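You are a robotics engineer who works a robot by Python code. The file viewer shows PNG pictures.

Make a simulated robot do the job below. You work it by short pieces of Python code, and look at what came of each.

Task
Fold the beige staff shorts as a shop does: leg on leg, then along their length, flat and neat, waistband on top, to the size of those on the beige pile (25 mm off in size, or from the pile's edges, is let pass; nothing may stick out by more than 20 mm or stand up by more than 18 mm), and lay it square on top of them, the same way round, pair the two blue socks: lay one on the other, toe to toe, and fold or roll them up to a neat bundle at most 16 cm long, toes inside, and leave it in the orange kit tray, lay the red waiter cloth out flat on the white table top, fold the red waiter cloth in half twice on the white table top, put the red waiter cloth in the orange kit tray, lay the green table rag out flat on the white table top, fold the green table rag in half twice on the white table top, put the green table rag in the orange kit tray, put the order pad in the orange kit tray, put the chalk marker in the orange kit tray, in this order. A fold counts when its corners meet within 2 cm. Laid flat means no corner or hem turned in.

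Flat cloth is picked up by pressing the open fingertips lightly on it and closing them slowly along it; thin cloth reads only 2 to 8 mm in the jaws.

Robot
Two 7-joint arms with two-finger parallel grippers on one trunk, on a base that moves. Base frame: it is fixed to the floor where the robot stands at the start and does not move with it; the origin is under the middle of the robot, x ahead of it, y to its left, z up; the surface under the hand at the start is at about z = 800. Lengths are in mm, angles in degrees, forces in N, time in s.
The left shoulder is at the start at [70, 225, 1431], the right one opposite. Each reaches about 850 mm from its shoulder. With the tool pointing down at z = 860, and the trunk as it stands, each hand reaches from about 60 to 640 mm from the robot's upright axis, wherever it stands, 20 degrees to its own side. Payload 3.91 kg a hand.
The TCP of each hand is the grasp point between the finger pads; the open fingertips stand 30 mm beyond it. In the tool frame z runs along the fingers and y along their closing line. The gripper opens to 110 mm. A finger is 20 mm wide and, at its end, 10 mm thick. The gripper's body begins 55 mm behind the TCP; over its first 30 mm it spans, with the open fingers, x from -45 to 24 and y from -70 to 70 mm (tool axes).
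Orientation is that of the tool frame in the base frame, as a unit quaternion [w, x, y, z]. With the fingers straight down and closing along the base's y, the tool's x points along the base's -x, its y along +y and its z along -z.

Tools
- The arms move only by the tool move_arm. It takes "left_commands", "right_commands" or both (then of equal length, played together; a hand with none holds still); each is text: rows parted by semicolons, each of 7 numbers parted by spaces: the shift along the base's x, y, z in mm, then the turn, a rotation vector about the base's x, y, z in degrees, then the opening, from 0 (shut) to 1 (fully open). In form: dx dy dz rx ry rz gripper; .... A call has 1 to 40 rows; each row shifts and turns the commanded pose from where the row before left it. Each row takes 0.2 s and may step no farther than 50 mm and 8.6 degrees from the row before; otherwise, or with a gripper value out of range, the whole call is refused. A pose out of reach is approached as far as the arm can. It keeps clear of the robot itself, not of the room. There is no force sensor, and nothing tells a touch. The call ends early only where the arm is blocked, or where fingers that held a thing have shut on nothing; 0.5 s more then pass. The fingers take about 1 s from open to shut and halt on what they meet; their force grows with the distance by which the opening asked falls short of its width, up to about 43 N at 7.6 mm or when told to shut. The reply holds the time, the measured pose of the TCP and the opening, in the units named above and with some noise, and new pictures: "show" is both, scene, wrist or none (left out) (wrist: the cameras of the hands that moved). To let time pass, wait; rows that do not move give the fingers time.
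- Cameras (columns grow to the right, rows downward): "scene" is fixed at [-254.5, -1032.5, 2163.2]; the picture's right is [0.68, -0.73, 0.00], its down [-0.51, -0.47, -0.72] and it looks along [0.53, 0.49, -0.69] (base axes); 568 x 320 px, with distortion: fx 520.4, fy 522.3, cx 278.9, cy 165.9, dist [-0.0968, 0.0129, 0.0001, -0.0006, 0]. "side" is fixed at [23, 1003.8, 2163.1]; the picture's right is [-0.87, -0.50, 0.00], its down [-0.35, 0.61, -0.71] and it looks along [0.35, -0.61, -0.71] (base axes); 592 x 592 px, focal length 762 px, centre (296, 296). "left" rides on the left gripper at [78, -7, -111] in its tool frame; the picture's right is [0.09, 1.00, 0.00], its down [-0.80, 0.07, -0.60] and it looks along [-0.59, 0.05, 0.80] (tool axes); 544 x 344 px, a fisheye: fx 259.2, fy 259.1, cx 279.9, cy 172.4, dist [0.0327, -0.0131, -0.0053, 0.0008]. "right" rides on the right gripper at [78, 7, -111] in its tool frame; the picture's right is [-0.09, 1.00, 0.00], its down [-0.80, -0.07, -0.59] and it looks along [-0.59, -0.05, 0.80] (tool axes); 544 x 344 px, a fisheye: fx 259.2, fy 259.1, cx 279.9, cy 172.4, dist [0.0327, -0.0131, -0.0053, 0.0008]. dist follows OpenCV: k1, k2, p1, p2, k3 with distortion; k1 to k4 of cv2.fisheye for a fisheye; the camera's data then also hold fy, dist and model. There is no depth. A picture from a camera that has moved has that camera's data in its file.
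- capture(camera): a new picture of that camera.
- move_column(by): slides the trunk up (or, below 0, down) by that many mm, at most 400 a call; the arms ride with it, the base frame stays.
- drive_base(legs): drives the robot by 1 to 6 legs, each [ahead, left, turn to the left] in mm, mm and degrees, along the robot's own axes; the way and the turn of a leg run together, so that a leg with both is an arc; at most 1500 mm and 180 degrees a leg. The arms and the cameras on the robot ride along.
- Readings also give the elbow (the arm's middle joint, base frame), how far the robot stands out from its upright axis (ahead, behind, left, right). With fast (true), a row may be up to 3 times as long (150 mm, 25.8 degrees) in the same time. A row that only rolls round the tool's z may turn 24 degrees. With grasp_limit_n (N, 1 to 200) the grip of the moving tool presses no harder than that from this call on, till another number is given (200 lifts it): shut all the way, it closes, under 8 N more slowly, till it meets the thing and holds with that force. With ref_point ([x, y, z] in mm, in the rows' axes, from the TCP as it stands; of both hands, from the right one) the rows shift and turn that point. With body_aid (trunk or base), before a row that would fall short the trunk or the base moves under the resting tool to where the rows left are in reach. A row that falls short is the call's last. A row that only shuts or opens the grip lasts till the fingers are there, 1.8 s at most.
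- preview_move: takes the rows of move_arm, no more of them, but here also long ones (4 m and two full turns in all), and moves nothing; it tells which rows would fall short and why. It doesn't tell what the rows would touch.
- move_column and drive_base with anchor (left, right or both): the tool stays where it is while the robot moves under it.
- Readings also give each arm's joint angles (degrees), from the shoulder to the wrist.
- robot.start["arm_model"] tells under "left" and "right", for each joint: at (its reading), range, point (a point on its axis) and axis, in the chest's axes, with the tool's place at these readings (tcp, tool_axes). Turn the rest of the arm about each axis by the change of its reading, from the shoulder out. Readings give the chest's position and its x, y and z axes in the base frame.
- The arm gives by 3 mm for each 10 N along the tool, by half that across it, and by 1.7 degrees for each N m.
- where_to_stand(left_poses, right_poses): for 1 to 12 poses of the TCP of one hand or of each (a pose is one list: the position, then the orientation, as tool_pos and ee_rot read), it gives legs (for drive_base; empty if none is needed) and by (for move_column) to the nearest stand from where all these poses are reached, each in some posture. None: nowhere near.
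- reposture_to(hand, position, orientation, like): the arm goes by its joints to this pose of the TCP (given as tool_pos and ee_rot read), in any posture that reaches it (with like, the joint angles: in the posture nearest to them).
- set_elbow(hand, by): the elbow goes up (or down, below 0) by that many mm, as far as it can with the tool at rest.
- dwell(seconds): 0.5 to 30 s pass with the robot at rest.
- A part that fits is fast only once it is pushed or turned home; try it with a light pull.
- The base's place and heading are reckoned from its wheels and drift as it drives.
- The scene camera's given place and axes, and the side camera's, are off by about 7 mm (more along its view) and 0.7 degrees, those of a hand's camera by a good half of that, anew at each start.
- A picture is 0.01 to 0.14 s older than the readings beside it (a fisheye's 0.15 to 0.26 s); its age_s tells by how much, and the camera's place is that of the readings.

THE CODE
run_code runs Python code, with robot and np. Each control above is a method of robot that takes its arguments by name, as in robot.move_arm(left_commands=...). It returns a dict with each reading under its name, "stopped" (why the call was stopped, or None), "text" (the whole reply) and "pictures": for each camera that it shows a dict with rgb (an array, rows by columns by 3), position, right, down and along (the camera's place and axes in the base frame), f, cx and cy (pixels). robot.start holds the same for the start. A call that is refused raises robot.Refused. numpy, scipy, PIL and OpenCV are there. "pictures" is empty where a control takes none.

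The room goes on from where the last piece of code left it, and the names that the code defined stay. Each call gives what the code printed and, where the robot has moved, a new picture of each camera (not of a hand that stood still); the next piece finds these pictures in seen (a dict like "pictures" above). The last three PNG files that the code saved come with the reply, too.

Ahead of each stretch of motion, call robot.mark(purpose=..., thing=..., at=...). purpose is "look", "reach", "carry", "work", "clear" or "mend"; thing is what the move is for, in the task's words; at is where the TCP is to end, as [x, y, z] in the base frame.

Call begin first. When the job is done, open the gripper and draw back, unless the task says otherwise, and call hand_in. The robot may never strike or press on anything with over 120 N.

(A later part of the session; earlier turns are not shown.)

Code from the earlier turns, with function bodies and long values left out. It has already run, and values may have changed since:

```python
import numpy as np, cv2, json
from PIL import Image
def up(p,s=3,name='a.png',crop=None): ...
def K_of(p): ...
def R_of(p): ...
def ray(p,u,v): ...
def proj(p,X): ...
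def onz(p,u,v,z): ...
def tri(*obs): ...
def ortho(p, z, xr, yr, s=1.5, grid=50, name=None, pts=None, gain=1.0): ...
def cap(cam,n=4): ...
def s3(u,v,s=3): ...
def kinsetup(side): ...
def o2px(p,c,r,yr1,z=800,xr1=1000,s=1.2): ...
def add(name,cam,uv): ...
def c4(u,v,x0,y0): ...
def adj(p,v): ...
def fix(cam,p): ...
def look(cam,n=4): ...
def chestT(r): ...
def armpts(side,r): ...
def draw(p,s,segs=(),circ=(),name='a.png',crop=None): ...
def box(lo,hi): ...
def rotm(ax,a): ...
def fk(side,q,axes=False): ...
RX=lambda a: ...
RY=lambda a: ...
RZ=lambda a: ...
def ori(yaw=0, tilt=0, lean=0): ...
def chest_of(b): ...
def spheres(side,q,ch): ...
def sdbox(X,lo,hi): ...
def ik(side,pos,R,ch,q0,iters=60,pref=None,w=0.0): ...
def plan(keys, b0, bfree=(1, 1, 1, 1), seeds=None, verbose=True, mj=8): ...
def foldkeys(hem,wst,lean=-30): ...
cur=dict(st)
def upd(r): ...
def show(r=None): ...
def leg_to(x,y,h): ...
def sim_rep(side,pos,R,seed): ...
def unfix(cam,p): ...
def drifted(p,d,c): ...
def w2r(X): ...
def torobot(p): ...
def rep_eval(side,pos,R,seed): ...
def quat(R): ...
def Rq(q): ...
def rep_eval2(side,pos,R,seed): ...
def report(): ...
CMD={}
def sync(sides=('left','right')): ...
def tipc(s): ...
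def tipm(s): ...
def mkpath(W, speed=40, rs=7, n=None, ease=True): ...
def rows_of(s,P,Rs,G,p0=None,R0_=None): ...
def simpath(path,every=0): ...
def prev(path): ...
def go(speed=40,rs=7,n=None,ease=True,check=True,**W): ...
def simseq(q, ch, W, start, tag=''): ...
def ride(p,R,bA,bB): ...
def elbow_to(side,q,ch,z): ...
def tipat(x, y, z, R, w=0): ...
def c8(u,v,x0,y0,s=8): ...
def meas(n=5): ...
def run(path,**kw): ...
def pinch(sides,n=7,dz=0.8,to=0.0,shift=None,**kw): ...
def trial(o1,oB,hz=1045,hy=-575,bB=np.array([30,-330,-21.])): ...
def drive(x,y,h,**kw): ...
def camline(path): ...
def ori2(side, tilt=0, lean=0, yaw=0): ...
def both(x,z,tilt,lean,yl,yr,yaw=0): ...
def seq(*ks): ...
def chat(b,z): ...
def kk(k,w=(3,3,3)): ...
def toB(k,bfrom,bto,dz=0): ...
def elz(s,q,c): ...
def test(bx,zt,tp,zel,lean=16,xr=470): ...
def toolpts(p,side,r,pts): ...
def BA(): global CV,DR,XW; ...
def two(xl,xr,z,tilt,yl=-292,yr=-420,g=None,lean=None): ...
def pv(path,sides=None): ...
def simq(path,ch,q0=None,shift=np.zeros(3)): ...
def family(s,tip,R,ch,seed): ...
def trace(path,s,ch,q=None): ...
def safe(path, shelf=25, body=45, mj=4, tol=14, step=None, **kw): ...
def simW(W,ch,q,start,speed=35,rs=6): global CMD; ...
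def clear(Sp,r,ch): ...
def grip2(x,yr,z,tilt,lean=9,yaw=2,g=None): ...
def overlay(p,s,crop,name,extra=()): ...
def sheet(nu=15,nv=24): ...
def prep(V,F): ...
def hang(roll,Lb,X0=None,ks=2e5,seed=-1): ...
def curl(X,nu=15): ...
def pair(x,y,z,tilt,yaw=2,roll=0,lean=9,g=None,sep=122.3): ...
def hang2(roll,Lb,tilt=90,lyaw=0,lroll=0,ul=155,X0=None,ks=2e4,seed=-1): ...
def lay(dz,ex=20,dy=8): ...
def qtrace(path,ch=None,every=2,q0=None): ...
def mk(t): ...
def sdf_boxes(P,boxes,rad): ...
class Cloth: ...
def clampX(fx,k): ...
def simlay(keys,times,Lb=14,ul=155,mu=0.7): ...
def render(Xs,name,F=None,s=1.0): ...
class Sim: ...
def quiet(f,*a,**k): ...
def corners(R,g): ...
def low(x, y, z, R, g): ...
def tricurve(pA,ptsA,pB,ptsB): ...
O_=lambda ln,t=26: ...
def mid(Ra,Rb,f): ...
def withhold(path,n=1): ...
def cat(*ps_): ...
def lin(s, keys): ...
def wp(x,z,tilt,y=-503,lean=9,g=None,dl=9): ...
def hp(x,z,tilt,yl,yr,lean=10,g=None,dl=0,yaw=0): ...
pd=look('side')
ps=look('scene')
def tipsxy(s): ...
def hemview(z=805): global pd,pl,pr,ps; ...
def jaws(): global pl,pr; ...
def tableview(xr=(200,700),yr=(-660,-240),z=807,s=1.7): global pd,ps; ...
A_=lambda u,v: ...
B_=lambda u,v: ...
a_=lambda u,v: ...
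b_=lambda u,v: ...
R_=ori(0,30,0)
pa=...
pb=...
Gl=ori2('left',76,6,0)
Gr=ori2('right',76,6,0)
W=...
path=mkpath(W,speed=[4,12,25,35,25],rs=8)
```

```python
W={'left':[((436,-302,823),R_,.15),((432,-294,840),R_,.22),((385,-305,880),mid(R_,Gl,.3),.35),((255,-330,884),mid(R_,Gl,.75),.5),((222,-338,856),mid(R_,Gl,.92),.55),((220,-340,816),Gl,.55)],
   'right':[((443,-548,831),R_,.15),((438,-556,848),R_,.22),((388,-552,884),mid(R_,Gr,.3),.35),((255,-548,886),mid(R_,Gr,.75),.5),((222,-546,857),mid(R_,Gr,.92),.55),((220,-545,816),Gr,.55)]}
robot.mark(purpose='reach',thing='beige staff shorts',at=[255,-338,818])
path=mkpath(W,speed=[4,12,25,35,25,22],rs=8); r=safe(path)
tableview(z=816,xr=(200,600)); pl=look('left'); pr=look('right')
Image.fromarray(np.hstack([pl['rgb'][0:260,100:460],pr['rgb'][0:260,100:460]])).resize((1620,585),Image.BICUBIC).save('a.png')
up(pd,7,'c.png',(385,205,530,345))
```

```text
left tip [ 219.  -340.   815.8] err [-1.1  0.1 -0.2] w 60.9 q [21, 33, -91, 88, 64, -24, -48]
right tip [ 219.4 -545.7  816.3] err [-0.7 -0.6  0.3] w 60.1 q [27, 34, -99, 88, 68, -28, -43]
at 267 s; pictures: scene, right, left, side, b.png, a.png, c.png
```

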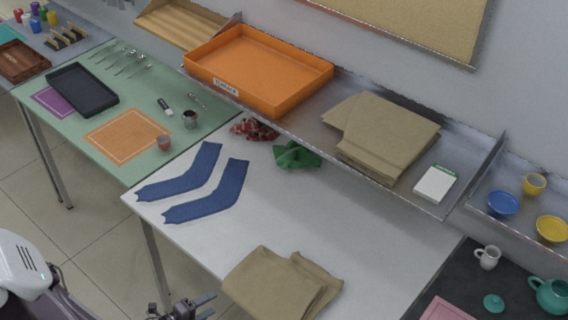

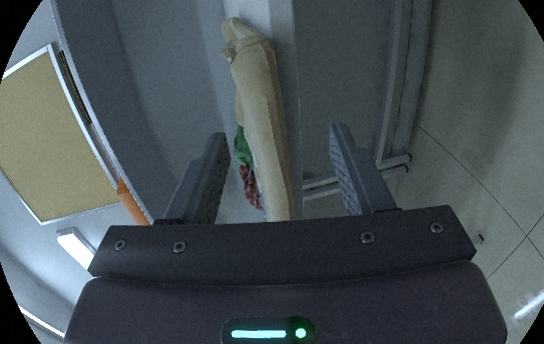

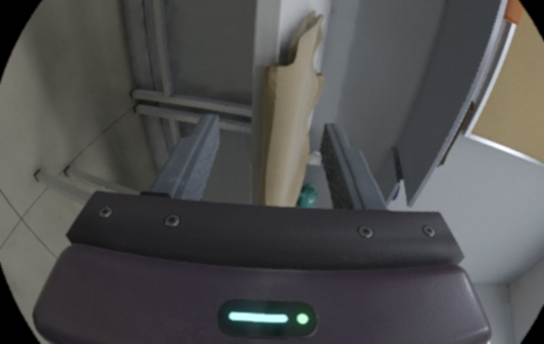

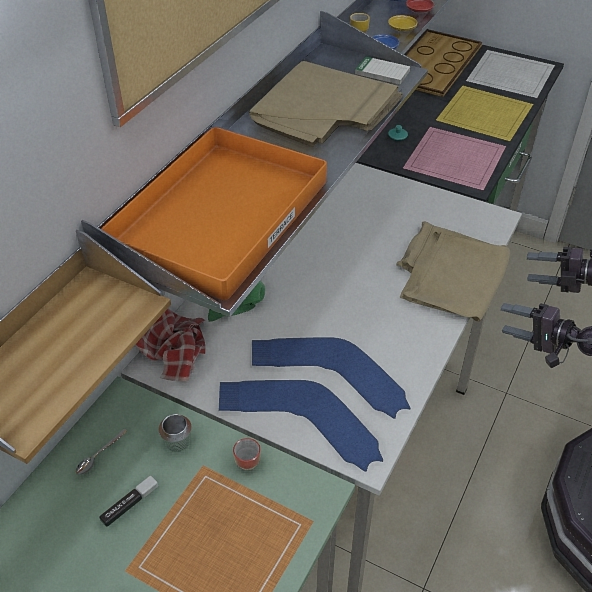

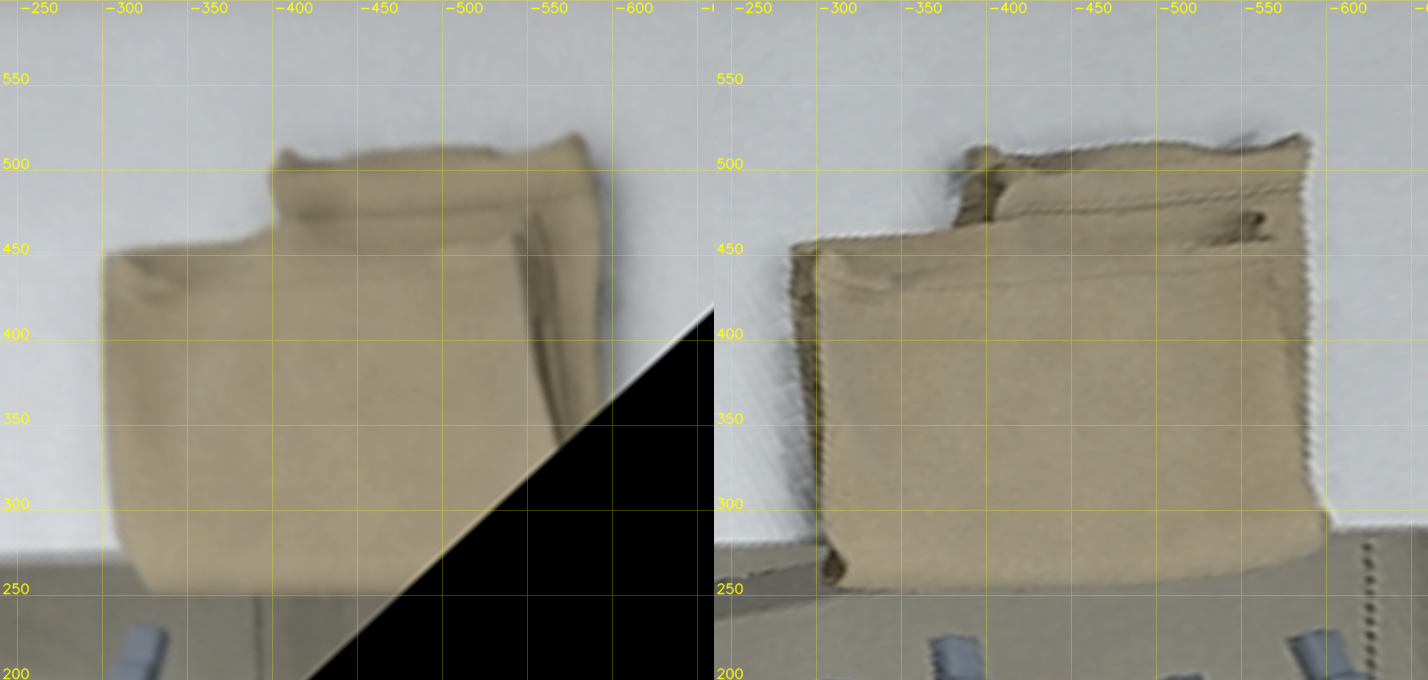

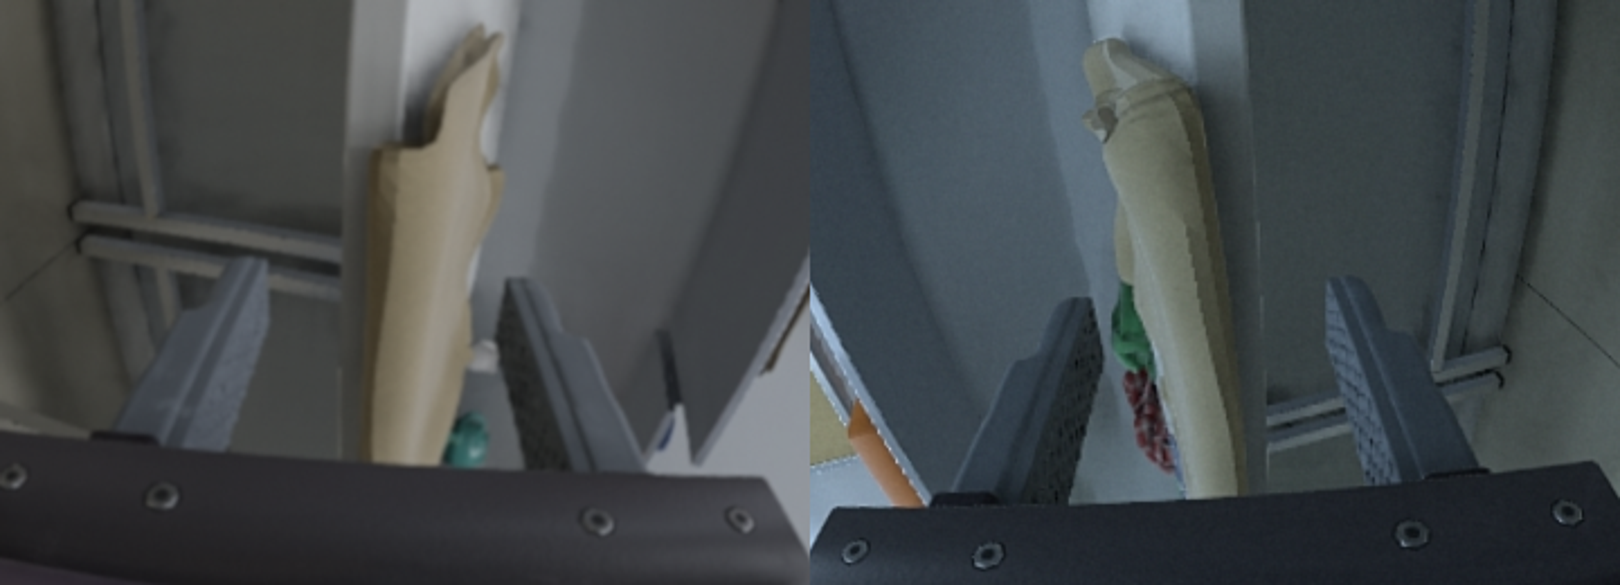

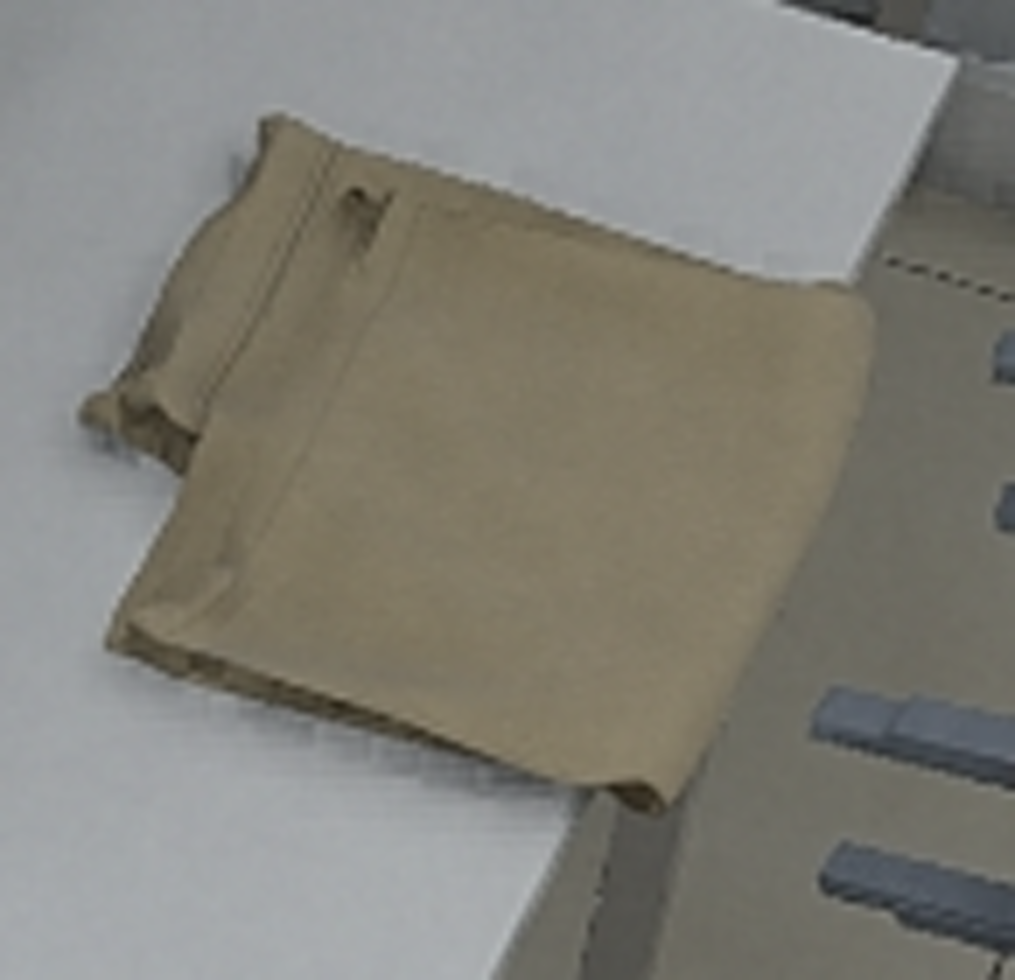

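```python
import time, inspect
report()
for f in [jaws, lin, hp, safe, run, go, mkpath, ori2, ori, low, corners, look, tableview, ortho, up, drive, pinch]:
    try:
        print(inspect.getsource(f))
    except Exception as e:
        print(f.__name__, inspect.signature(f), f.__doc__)
jaws()
```

```text
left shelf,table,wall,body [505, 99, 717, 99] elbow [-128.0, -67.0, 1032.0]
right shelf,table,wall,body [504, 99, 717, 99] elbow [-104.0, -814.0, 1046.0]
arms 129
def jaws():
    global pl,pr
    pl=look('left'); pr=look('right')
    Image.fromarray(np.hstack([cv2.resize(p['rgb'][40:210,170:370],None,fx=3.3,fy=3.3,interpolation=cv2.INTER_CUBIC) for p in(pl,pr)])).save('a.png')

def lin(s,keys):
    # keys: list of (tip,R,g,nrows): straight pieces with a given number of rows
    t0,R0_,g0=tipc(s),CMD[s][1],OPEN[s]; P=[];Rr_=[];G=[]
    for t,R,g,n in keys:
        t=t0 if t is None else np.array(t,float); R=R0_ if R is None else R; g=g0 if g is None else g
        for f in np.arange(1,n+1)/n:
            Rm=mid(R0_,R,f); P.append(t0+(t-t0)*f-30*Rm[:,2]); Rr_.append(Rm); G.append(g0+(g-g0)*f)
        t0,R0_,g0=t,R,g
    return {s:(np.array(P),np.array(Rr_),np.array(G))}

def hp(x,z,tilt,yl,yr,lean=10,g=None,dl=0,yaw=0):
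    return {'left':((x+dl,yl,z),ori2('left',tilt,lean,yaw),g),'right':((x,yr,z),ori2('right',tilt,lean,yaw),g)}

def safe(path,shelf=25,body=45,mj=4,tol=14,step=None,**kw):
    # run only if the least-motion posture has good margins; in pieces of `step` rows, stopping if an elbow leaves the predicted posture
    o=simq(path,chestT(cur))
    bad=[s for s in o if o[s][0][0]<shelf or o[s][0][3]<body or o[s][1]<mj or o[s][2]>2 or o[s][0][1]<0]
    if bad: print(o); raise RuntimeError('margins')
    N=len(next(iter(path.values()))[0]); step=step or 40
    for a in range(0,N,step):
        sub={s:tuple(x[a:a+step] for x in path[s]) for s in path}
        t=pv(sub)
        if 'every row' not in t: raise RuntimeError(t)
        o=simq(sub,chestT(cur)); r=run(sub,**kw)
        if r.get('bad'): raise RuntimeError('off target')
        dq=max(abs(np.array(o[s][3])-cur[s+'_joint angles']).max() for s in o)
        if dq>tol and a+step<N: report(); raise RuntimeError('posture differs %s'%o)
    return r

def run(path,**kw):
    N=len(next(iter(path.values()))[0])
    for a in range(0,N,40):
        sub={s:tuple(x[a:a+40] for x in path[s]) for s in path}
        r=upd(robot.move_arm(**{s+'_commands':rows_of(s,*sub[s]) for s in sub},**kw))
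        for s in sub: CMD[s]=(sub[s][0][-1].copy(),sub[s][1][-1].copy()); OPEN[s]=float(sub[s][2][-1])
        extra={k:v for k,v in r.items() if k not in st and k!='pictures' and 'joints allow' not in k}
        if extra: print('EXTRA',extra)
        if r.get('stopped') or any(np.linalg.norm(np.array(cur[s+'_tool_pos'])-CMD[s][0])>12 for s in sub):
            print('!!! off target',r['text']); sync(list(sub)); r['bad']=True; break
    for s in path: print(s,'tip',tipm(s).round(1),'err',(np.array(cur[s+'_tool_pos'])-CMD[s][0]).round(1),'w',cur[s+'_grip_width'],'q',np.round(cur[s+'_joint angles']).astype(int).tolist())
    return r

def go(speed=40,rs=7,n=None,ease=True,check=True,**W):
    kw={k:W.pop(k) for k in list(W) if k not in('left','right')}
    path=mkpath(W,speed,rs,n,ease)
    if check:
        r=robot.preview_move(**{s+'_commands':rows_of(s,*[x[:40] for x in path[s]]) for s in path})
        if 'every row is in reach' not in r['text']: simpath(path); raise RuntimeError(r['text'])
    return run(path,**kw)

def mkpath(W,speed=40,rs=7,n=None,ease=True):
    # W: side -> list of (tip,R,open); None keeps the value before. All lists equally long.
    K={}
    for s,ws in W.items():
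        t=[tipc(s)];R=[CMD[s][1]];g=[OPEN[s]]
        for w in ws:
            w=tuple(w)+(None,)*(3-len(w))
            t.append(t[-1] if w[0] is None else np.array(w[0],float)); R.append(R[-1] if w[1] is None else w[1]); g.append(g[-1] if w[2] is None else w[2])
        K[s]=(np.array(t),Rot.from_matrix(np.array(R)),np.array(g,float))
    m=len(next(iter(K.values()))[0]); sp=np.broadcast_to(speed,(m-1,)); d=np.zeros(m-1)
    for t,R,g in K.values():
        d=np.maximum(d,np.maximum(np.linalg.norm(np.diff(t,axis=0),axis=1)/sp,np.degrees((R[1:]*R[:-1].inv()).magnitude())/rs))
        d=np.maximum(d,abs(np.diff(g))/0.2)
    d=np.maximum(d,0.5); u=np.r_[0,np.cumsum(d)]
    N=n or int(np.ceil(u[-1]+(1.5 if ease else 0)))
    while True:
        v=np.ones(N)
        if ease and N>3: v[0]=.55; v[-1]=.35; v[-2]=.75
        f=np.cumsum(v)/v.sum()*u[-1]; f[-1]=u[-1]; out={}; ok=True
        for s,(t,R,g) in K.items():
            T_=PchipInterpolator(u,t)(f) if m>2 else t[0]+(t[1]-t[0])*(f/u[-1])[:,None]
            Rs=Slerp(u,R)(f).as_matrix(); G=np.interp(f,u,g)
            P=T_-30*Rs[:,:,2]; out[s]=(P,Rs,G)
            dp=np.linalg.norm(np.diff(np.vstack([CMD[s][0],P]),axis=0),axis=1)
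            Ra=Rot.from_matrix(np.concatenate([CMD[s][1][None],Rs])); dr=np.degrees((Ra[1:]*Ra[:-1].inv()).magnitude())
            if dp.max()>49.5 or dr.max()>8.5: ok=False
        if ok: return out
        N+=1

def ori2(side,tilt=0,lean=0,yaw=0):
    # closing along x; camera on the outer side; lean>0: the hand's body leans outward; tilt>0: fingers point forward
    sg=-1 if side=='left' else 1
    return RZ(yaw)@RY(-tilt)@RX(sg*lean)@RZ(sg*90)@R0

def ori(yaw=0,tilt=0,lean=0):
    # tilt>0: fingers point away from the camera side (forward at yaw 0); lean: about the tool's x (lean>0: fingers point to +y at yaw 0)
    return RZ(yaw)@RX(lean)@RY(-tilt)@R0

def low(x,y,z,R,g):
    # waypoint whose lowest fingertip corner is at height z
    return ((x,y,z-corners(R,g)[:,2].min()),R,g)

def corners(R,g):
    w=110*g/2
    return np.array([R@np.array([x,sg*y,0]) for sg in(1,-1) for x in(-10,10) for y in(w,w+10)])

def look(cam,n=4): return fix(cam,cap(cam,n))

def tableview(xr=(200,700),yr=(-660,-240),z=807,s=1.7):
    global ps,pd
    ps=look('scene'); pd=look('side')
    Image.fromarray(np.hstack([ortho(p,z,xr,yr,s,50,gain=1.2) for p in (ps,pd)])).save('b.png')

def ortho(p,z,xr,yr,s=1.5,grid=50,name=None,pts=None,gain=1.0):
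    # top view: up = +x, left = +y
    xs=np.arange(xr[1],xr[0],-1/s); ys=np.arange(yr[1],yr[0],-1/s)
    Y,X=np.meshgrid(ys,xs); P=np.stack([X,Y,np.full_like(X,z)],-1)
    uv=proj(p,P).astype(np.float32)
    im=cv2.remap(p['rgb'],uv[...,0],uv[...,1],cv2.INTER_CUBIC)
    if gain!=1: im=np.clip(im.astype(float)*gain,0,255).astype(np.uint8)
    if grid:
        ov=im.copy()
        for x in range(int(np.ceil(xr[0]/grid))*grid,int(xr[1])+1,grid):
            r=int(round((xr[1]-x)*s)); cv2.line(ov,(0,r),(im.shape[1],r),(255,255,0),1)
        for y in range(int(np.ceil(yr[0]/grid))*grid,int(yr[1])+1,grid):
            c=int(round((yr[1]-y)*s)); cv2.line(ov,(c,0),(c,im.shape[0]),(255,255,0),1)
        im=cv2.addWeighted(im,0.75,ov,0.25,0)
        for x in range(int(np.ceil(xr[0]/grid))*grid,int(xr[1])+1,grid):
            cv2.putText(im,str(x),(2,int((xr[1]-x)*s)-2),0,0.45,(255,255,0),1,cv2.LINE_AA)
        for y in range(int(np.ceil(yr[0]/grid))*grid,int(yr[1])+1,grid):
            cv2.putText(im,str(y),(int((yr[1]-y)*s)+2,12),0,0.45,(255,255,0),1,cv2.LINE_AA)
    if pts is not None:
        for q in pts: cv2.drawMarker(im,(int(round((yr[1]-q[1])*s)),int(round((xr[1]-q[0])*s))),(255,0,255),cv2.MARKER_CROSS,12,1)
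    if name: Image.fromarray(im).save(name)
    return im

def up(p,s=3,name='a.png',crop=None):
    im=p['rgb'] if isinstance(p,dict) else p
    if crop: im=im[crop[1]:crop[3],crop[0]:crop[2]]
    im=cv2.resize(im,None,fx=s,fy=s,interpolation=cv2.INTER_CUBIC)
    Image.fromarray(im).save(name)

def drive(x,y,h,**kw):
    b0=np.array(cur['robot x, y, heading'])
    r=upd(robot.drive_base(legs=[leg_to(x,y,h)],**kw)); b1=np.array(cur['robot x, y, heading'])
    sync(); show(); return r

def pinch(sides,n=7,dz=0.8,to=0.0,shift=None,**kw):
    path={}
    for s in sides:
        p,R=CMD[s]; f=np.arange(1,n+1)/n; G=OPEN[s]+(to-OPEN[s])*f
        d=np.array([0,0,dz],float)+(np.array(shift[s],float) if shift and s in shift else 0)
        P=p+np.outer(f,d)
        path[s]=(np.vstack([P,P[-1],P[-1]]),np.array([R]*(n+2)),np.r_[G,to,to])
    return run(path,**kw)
at 267 s; pictures: a.png
```

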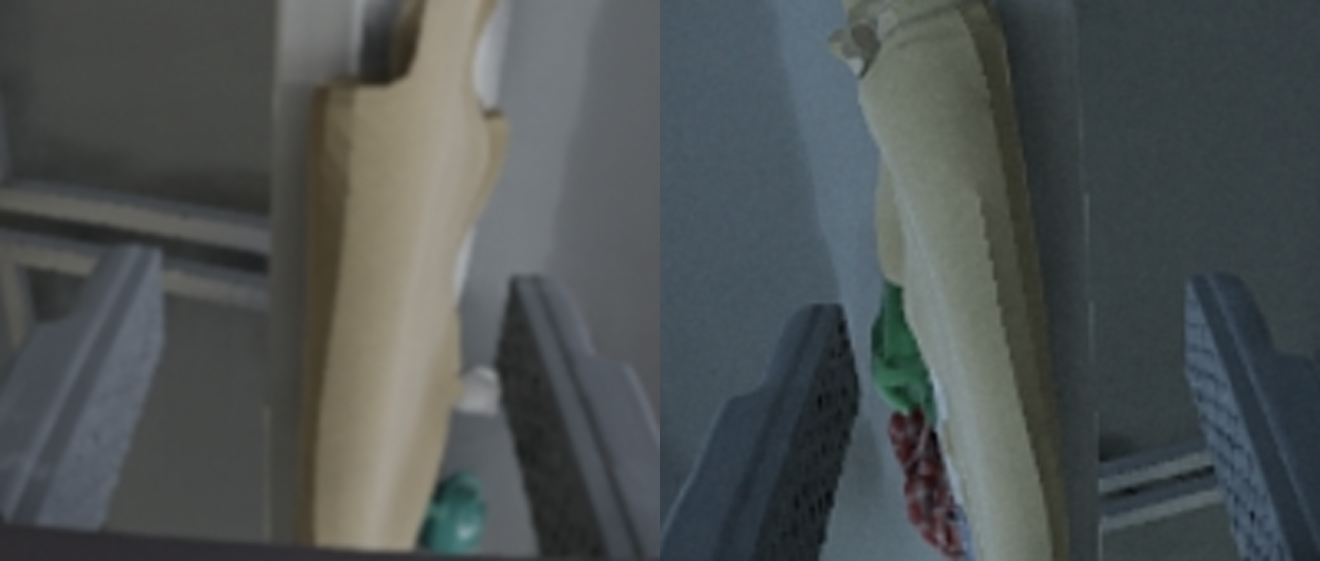

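```python
show()
Image.fromarray(np.hstack([cv2.resize(p['rgb'],None,fx=1.5,fy=1.5,interpolation=cv2.INTER_CUBIC) for p in(pl,pr)])).save('a.png')
tableview(xr=(150,650),yr=(-680,-220))
up(ps,2.5,'c.png')
```

```text
left [190.0, -336.8, 823.0] w 60.9 q [21.1, 32.6, -90.6, 87.7, 63.5, -23.7, -47.5]
right [190.4, -548.7, 823.5] w 60.1 q [27.1, 34.3, -99.3, 87.8, 67.5, -28.1, -43.2]
base [-293.1, -434.9, 0.4] chest [-287.5, -437.4, 1277.9] t 267.1
at 267 s; pictures: a.png, b.png, c.png
```

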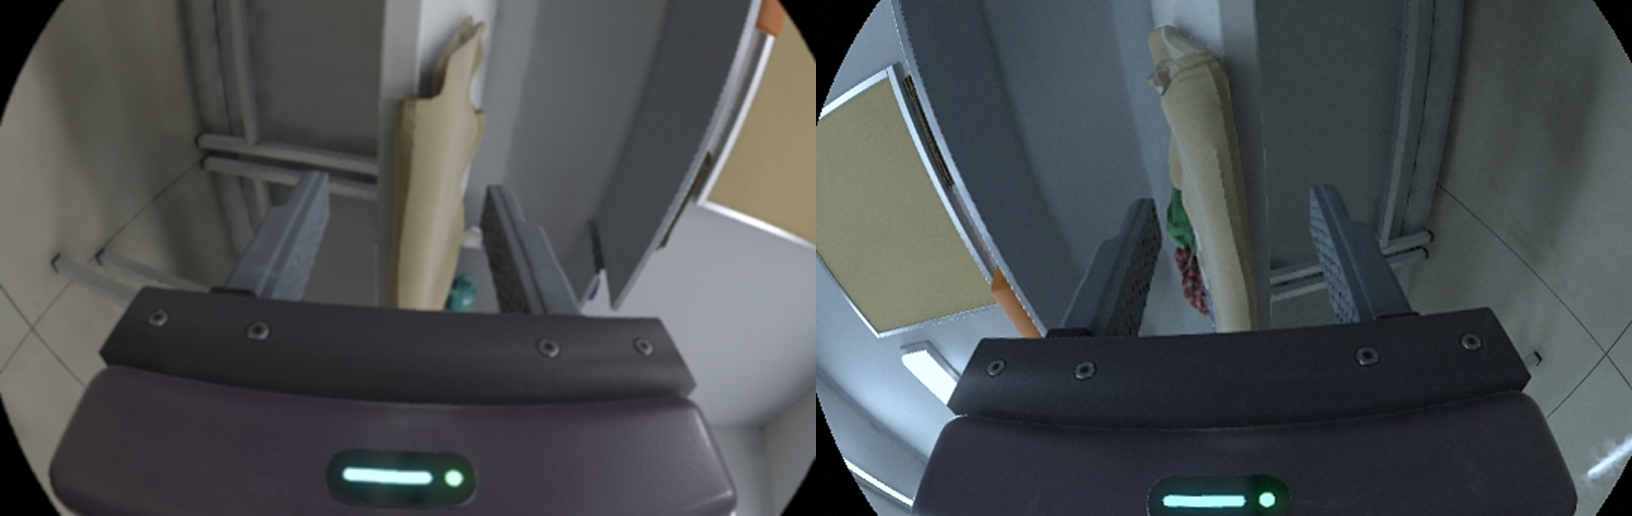

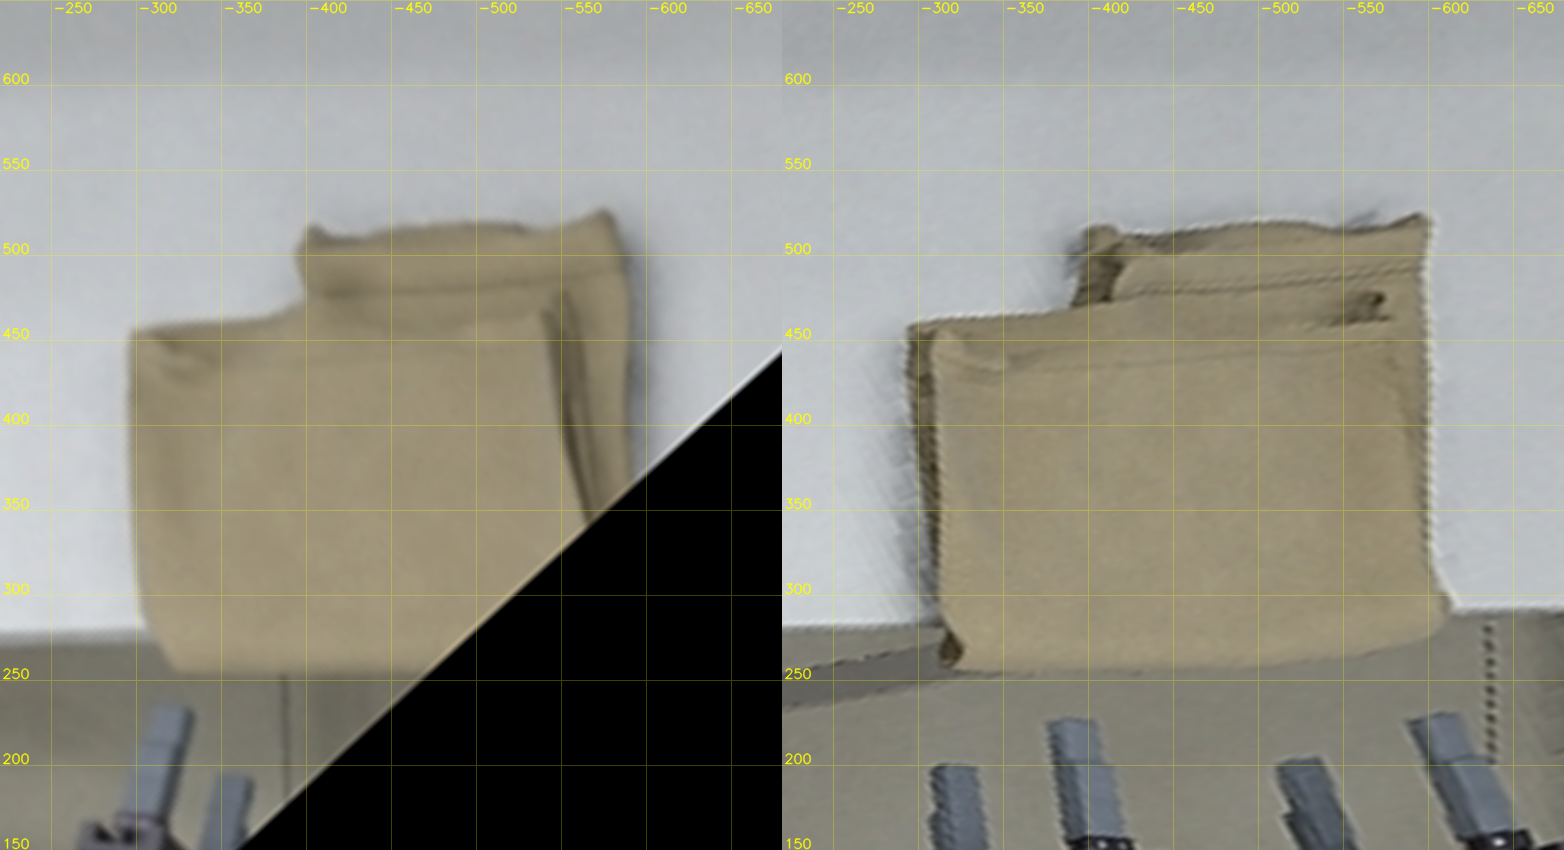

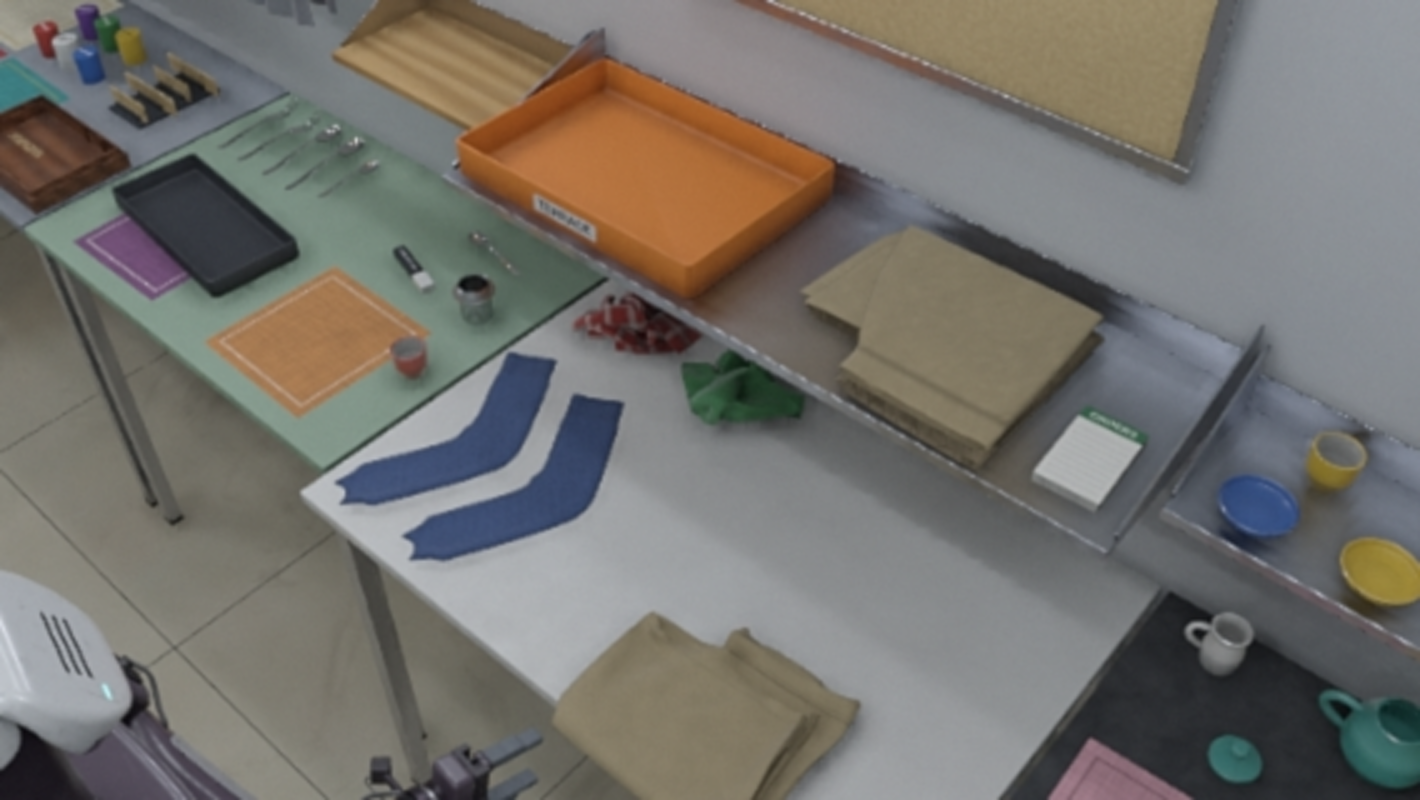

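```python
def edge(dx,z): return [((283+dx-(y+300)*7/300,y,z),(283+dx-(y-50+300)*7/300,y-50,z)) for y in range(-150,-750,-50)]
ims=[]
for p in(pl,pr):
    draw(p,3,edge(9,800)+edge(9,775),(),'t.png',(170,0,380,220)); ims.append(np.array(Image.open('t.png')))
Image.fromarray(np.hstack(ims)).save('a.png')
import os; os.remove('t.png')
print(pl['position'],pr['position'])
for nm,p in(('l',pl),('r',pr)):
    g=p['rgb'].astype(float).mean(2)
    for v in(5,12,25,45):
        row=g[v,240:310]; print(nm,v,np.round(row[::1]).astype(int).tolist())
```

```text
[  96.05060057 -256.5516815   844.77866081] [  96.63406316 -633.02081846  840.09377917]
l 5 [72, 72, 72, 72, 71, 71, 71, 71, 72, 72, 71, 71, 71, 71, 73, 81, 97, 114, 130, 138, 139, 138, 138, 138, 139, 139, 137, 138, 138, 137, 138, 139, 138, 138, 137, 137, 137, 137, 139, 145, 159, 175, 184, 188, 188, 186, 186, 186, 186, 187, 187, 186, 186, 185, 184, 184, 183, 183, 182, 182, 181, 179, 178, 177, 176, 174, 173, 173, 174, 175]
l 12 [72, 72, 72, 72, 72, 72, 71, 71, 72, 72, 72, 72, 71, 71, 75, 87, 105, 123, 134, 138, 139, 138, 138, 138, 137, 137, 137, 137, 138, 138, 138, 138, 138, 138, 137, 137, 137, 139, 143, 153, 168, 182, 188, 187, 185, 185, 184, 184, 185, 184, 184, 183, 181, 180, 178, 176, 174, 171, 169, 167, 165, 162, 159, 155, 152, 149, 146, 144, 141, 138]
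l 25 [72, 72, 71, 71, 70, 70, 71, 71, 72, 72, 71, 71, 71, 75, 87, 102, 116, 128, 134, 135, 134, 133, 133, 132, 132, 132, 133, 133, 135, 135, 135, 135, 135, 134, 134, 134, 135, 140, 151, 166, 177, 181, 178, 174, 171, 168, 166, 164, 159, 154, 150, 145, 142, 137, 134, 129, 124, 117, 111, 107, 106, 109, 114, 117, 117, 110, 97, 86, 82, 85]
l 45 [72, 72, 71, 72, 72, 72, 72, 72, 71, 72, 72, 72, 74, 83, 99, 112, 122, 126, 127, 126, 124, 123, 122, 121, 120, 120, 121, 121, 121, 121, 121, 119, 119, 116, 115, 116, 123, 130, 132, 120, 102, 91, 86, 82, 75, 70, 68, 66, 66, 68, 73, 77, 76, 72, 68, 67, 72, 88, 115, 135, 141, 144, 146, 146, 147, 147, 147, 147, 148, 148]
r 5 [144, 146, 147, 147, 148, 147, 148, 150, 149, 152, 152, 151, 150, 152, 153, 154, 153, 154, 155, 155, 156, 154, 151, 152, 152, 153, 154, 148, 137, 123, 114, 117, 116, 115, 115, 117, 117, 117, 116, 116, 117, 116, 116, 119, 118, 114, 114, 115, 115, 116, 115, 93, 82, 62, 56, 57, 59, 58, 59, 58, 60, 61, 60, 58, 60, 62, 60, 60, 59, 59]
r 12 [127, 126, 125, 129, 131, 135, 137, 138, 139, 140, 142, 143, 142, 143, 143, 145, 148, 150, 151, 151, 151, 153, 153, 152, 150, 150, 152, 152, 143, 131, 119, 112, 112, 112, 112, 113, 113, 112, 111, 113, 113, 113, 113, 115, 115, 114, 114, 114, 114, 115, 116, 103, 88, 72, 63, 62, 61, 58, 58, 60, 61, 61, 60, 63, 61, 59, 59, 60, 62, 62]
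r 25 [92, 89, 89, 87, 86, 85, 78, 75, 78, 83, 89, 83, 89, 93, 95, 100, 102, 107, 111, 117, 119, 122, 124, 125, 128, 128, 131, 132, 132, 127, 116, 105, 95, 94, 94, 95, 95, 97, 95, 94, 95, 95, 96, 94, 93, 95, 94, 93, 95, 93, 95, 96, 90, 82, 78, 58, 60, 62, 61, 59, 59, 60, 59, 60, 62, 61, 61, 59, 60, 61]
r 45 [117, 113, 103, 101, 99, 93, 87, 84, 79, 82, 82, 84, 85, 85, 87, 92, 91, 90, 89, 90, 91, 85, 68, 67, 67, 67, 67, 68, 65, 63, 52, 49, 48, 42, 43, 47, 48, 49, 51, 54, 57, 59, 61, 61, 61, 60, 62, 63, 65, 65, 65, 68, 70, 69, 70, 68, 61, 57, 57, 58, 57, 60, 58, 59, 60, 59, 57, 57, 59, 60]
at 267 s; pictures: a.png
```

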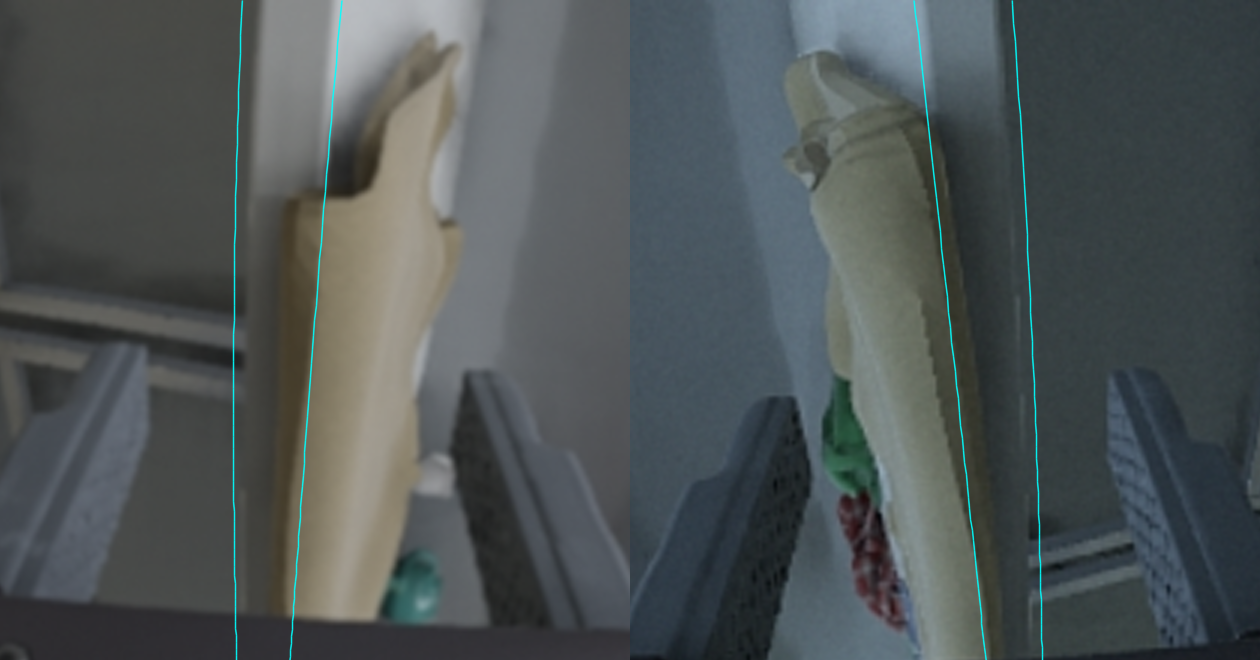

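```python
robot.mark(purpose='reach',thing='beige staff shorts',at=[276,-338,835])
W={'left':[((284,-342,815),None,.55)],'right':[((290,-538,815),None,.55)]}
safe(mkpath(W,speed=22),body=30)
pl0,pr0=pl,pr
jaws()
ims=[]
for p in(pl,pr):
    draw(p,3,edge(9,800)+edge(9,780),(),'t.png',(170,0,380,220)); ims.append(np.array(Image.open('t.png')))
Image.fromarray(np.hstack(ims)).save('b.png'); os.remove('t.png')
```

```text
left tip [ 283.2 -341.8  814.6] err [-0.8  0.3 -0.4] w 60.9 q [26, 29, -88, 79, 54, -24, -41]
right tip [ 289.4 -538.3  814.9] err [-0.7 -0.2 -0.1] w 60.1 q [32, 30, -96, 78, 57, -29, -35]
at 269 s; pictures: scene, right, left, side, a.png, b.png
```

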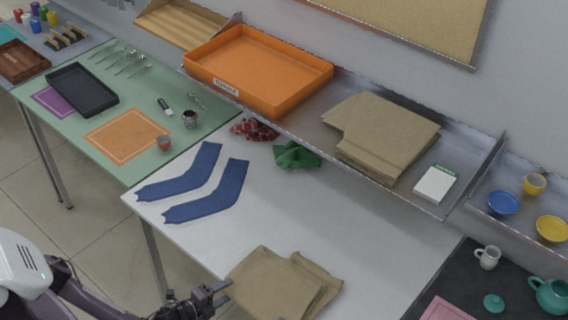

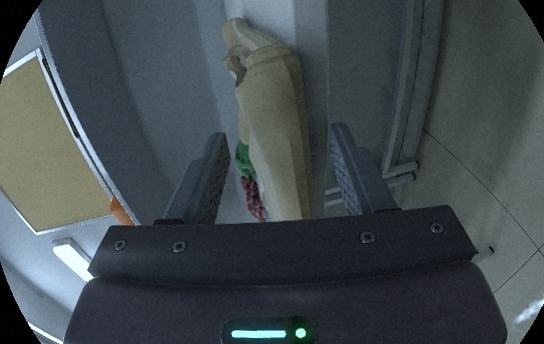

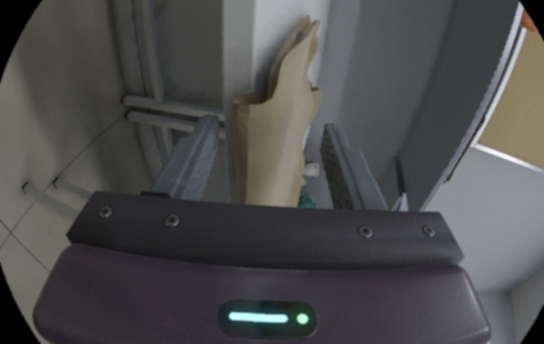

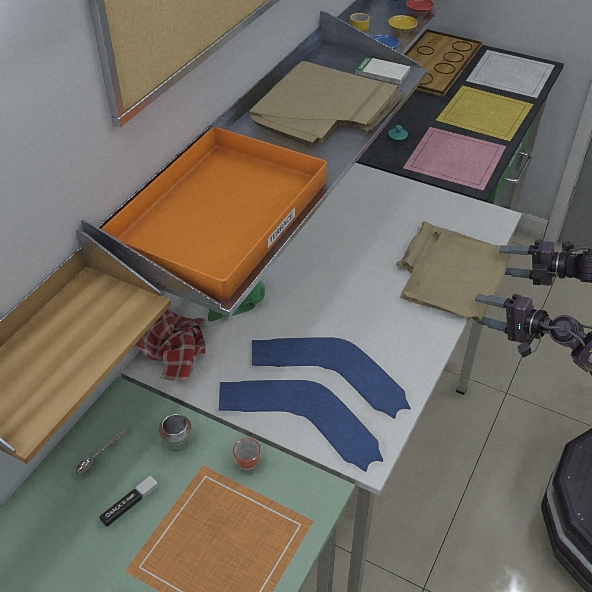

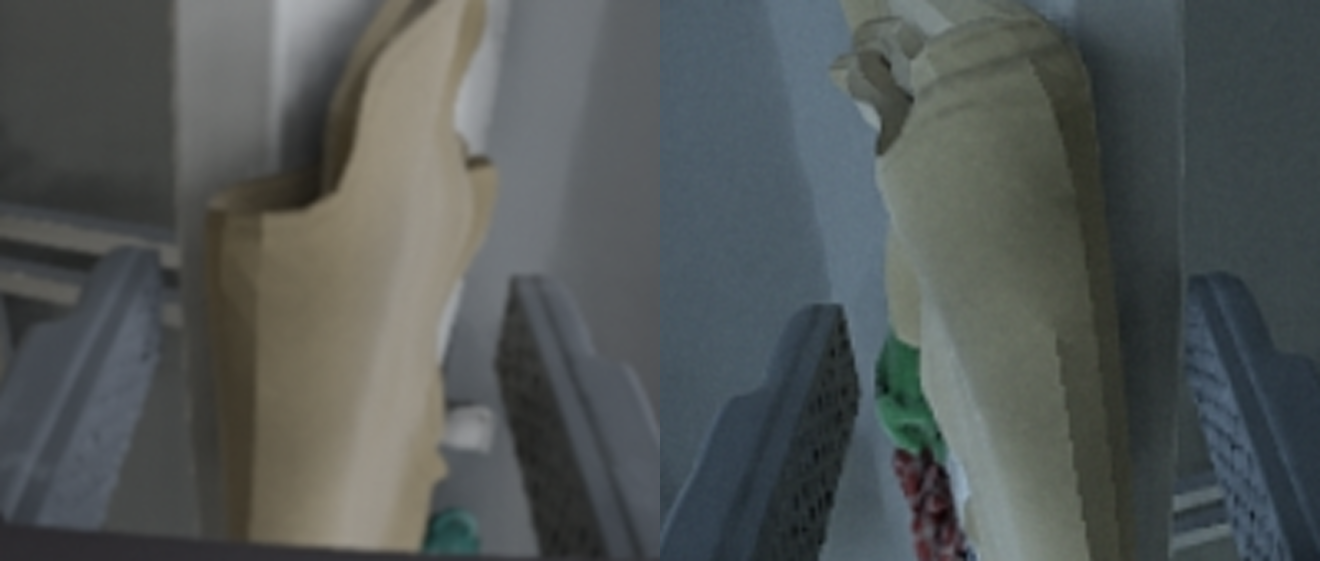

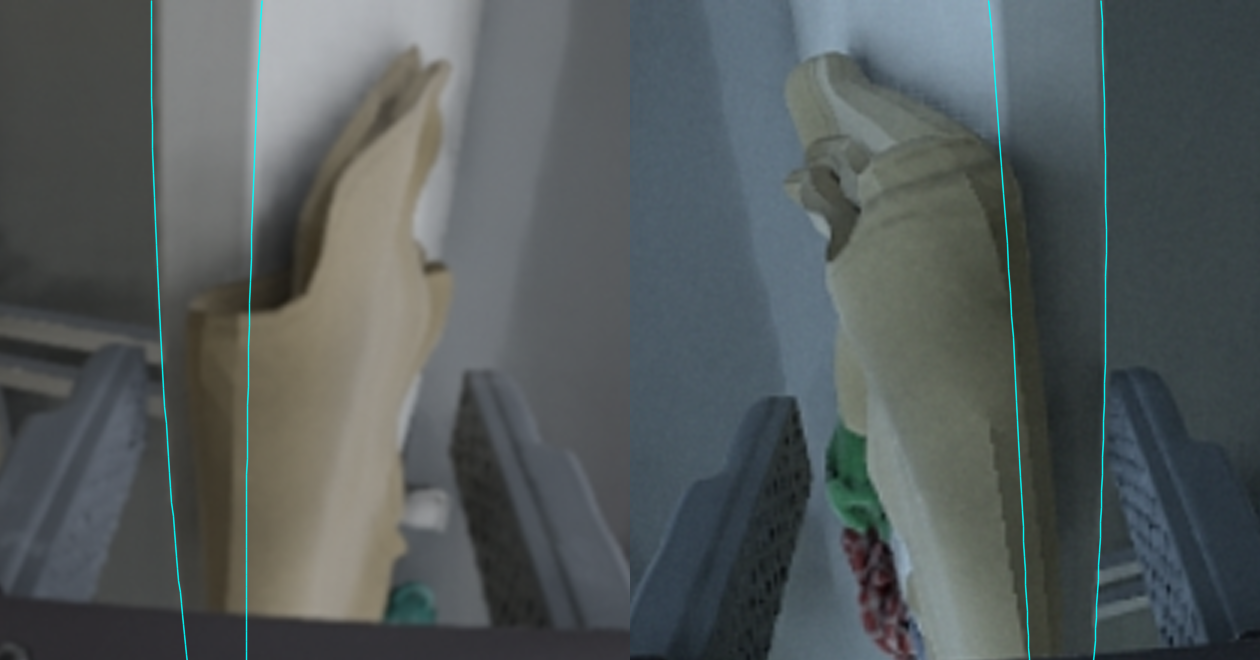

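```python
f=lambda u,v,r=0:((u-630*r+.5)/3-.5+170,(v+.5)/3-.5)
print(tri((pl0,*f(300,198)),(pl,*f(248,315))))
print(tri((pl0,*f(286,200)),(pl,*f(192,305))))
print(tri((pl0,*f(371,190)),(pl,*f(305,295))))
print(tri((pr0,*f(920,300,1)),(pr,*f(990,430,1))))
print(tri((pr0,*f(898,135,1)),(pr,*f(965,180,1))))
for p in(pl,pr):
    g=p['rgb'].astype(float).mean(2)
    for v in(5,15,30):
        d=np.abs(np.gradient(g[v])); a,b=(245,262) if p is pl else (285,300); i=a+d[a:b].argmax(); w=d[i-2:i+3]; u=(np.arange(i-2,i+3)*w).sum()/w.sum()
        print(round(u,1),onz(p,u,v,800).round(1),onz(p,u,v,799).round(1))
for s in('left','right'): print(s,(tipm(s)+corners(CMD[s][1],.55)).round(0).tolist())
```

```text
(array([ 279.2, -324.1,  800.6]), [3.8, 3.8])
(array([ 276.4, -323.3,  794.3]), [0.3, 0.3])
(array([ 274. , -316.4,  815.5]), [0.2, 0.2])
(array([ 272.6, -547.4,  812.1]), [0.3, 0.3])
(array([ 287.8, -586.7,  809.6]), [0.3, 0.3])
254.8 [ 288.9 -273.6  800. ] [ 291.9 -274.   799. ]
254.0 [ 288.5 -278.8  800. ] [ 291.5 -279.2  799. ]
253.2 [ 288.4 -286.6  800. ] [ 291.3 -287.3  799. ]
292.9 [ 293.7 -612.5  800. ] [ 297.  -612.2  799. ]
293.7 [ 293.6 -607.5  800. ] [ 296.9 -607.   799. ]
294.8 [ 293.3 -599.8  800. ] [ 296.6 -599.1  799. ]
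left [[290.0, -352.0, 844.0], [292.0, -352.0, 854.0], [292.0, -332.0, 844.0], [294.0, -332.0, 853.0], [275.0, -352.0, 785.0], [272.0, -352.0, 776.0], [277.0, -332.0, 785.0], [275.0, -332.0, 775.0]]
right [[281.0, -528.0, 786.0], [279.0, -528.0, 776.0], [283.0, -548.0, 785.0], [281.0, -548.0, 776.0], [296.0, -528.0, 844.0], [298.0, -528.0, 854.0], [298.0, -548.0, 844.0], [300.0, -548.0, 854.0]]
at 269 s; pictures: none, as the robot has not moved
```

```python
def jawpt(s,x,z,y,g,R=None):
    # waypoint with the lower finger's inner tip at (x,z)
    R=CMD[s][1] if R is None else R
    a=R[:,1]*np.sign(R[2,1]); t=np.array([x,y,z])+a*55*g
    return (t,R,g)
path={}
for s,xe,y in(('left',286.5,-346),('right',289.5,-538)):
    ks=[jawpt(s,xe,789,y,.53)+(2,), jawpt(s,xe+1,803,y,.42)+(2,), jawpt(s,xe+3,814,y,.36)+(2,), jawpt(s,xe+17,814,y,.36)+(3,)]
    path.update(lin(s,ks))
safe(path,body=30)
pl0,pr0=pl,pr
jaws(); tableview(xr=(150,650),yr=(-680,-220))
```

```text
left tip [ 308.2 -345.3  832.9] err [-0.   0.8 -0.3] w 39.9 q [29, 29, -85, 80, 50, -26, -40]
right tip [ 310.9 -538.   833.5] err [-0.3  0.   0.4] w 39.9 q [34, 31, -93, 80, 52, -30, -35]
at 271 s; pictures: scene, right, left, side, a.png, b.png
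```

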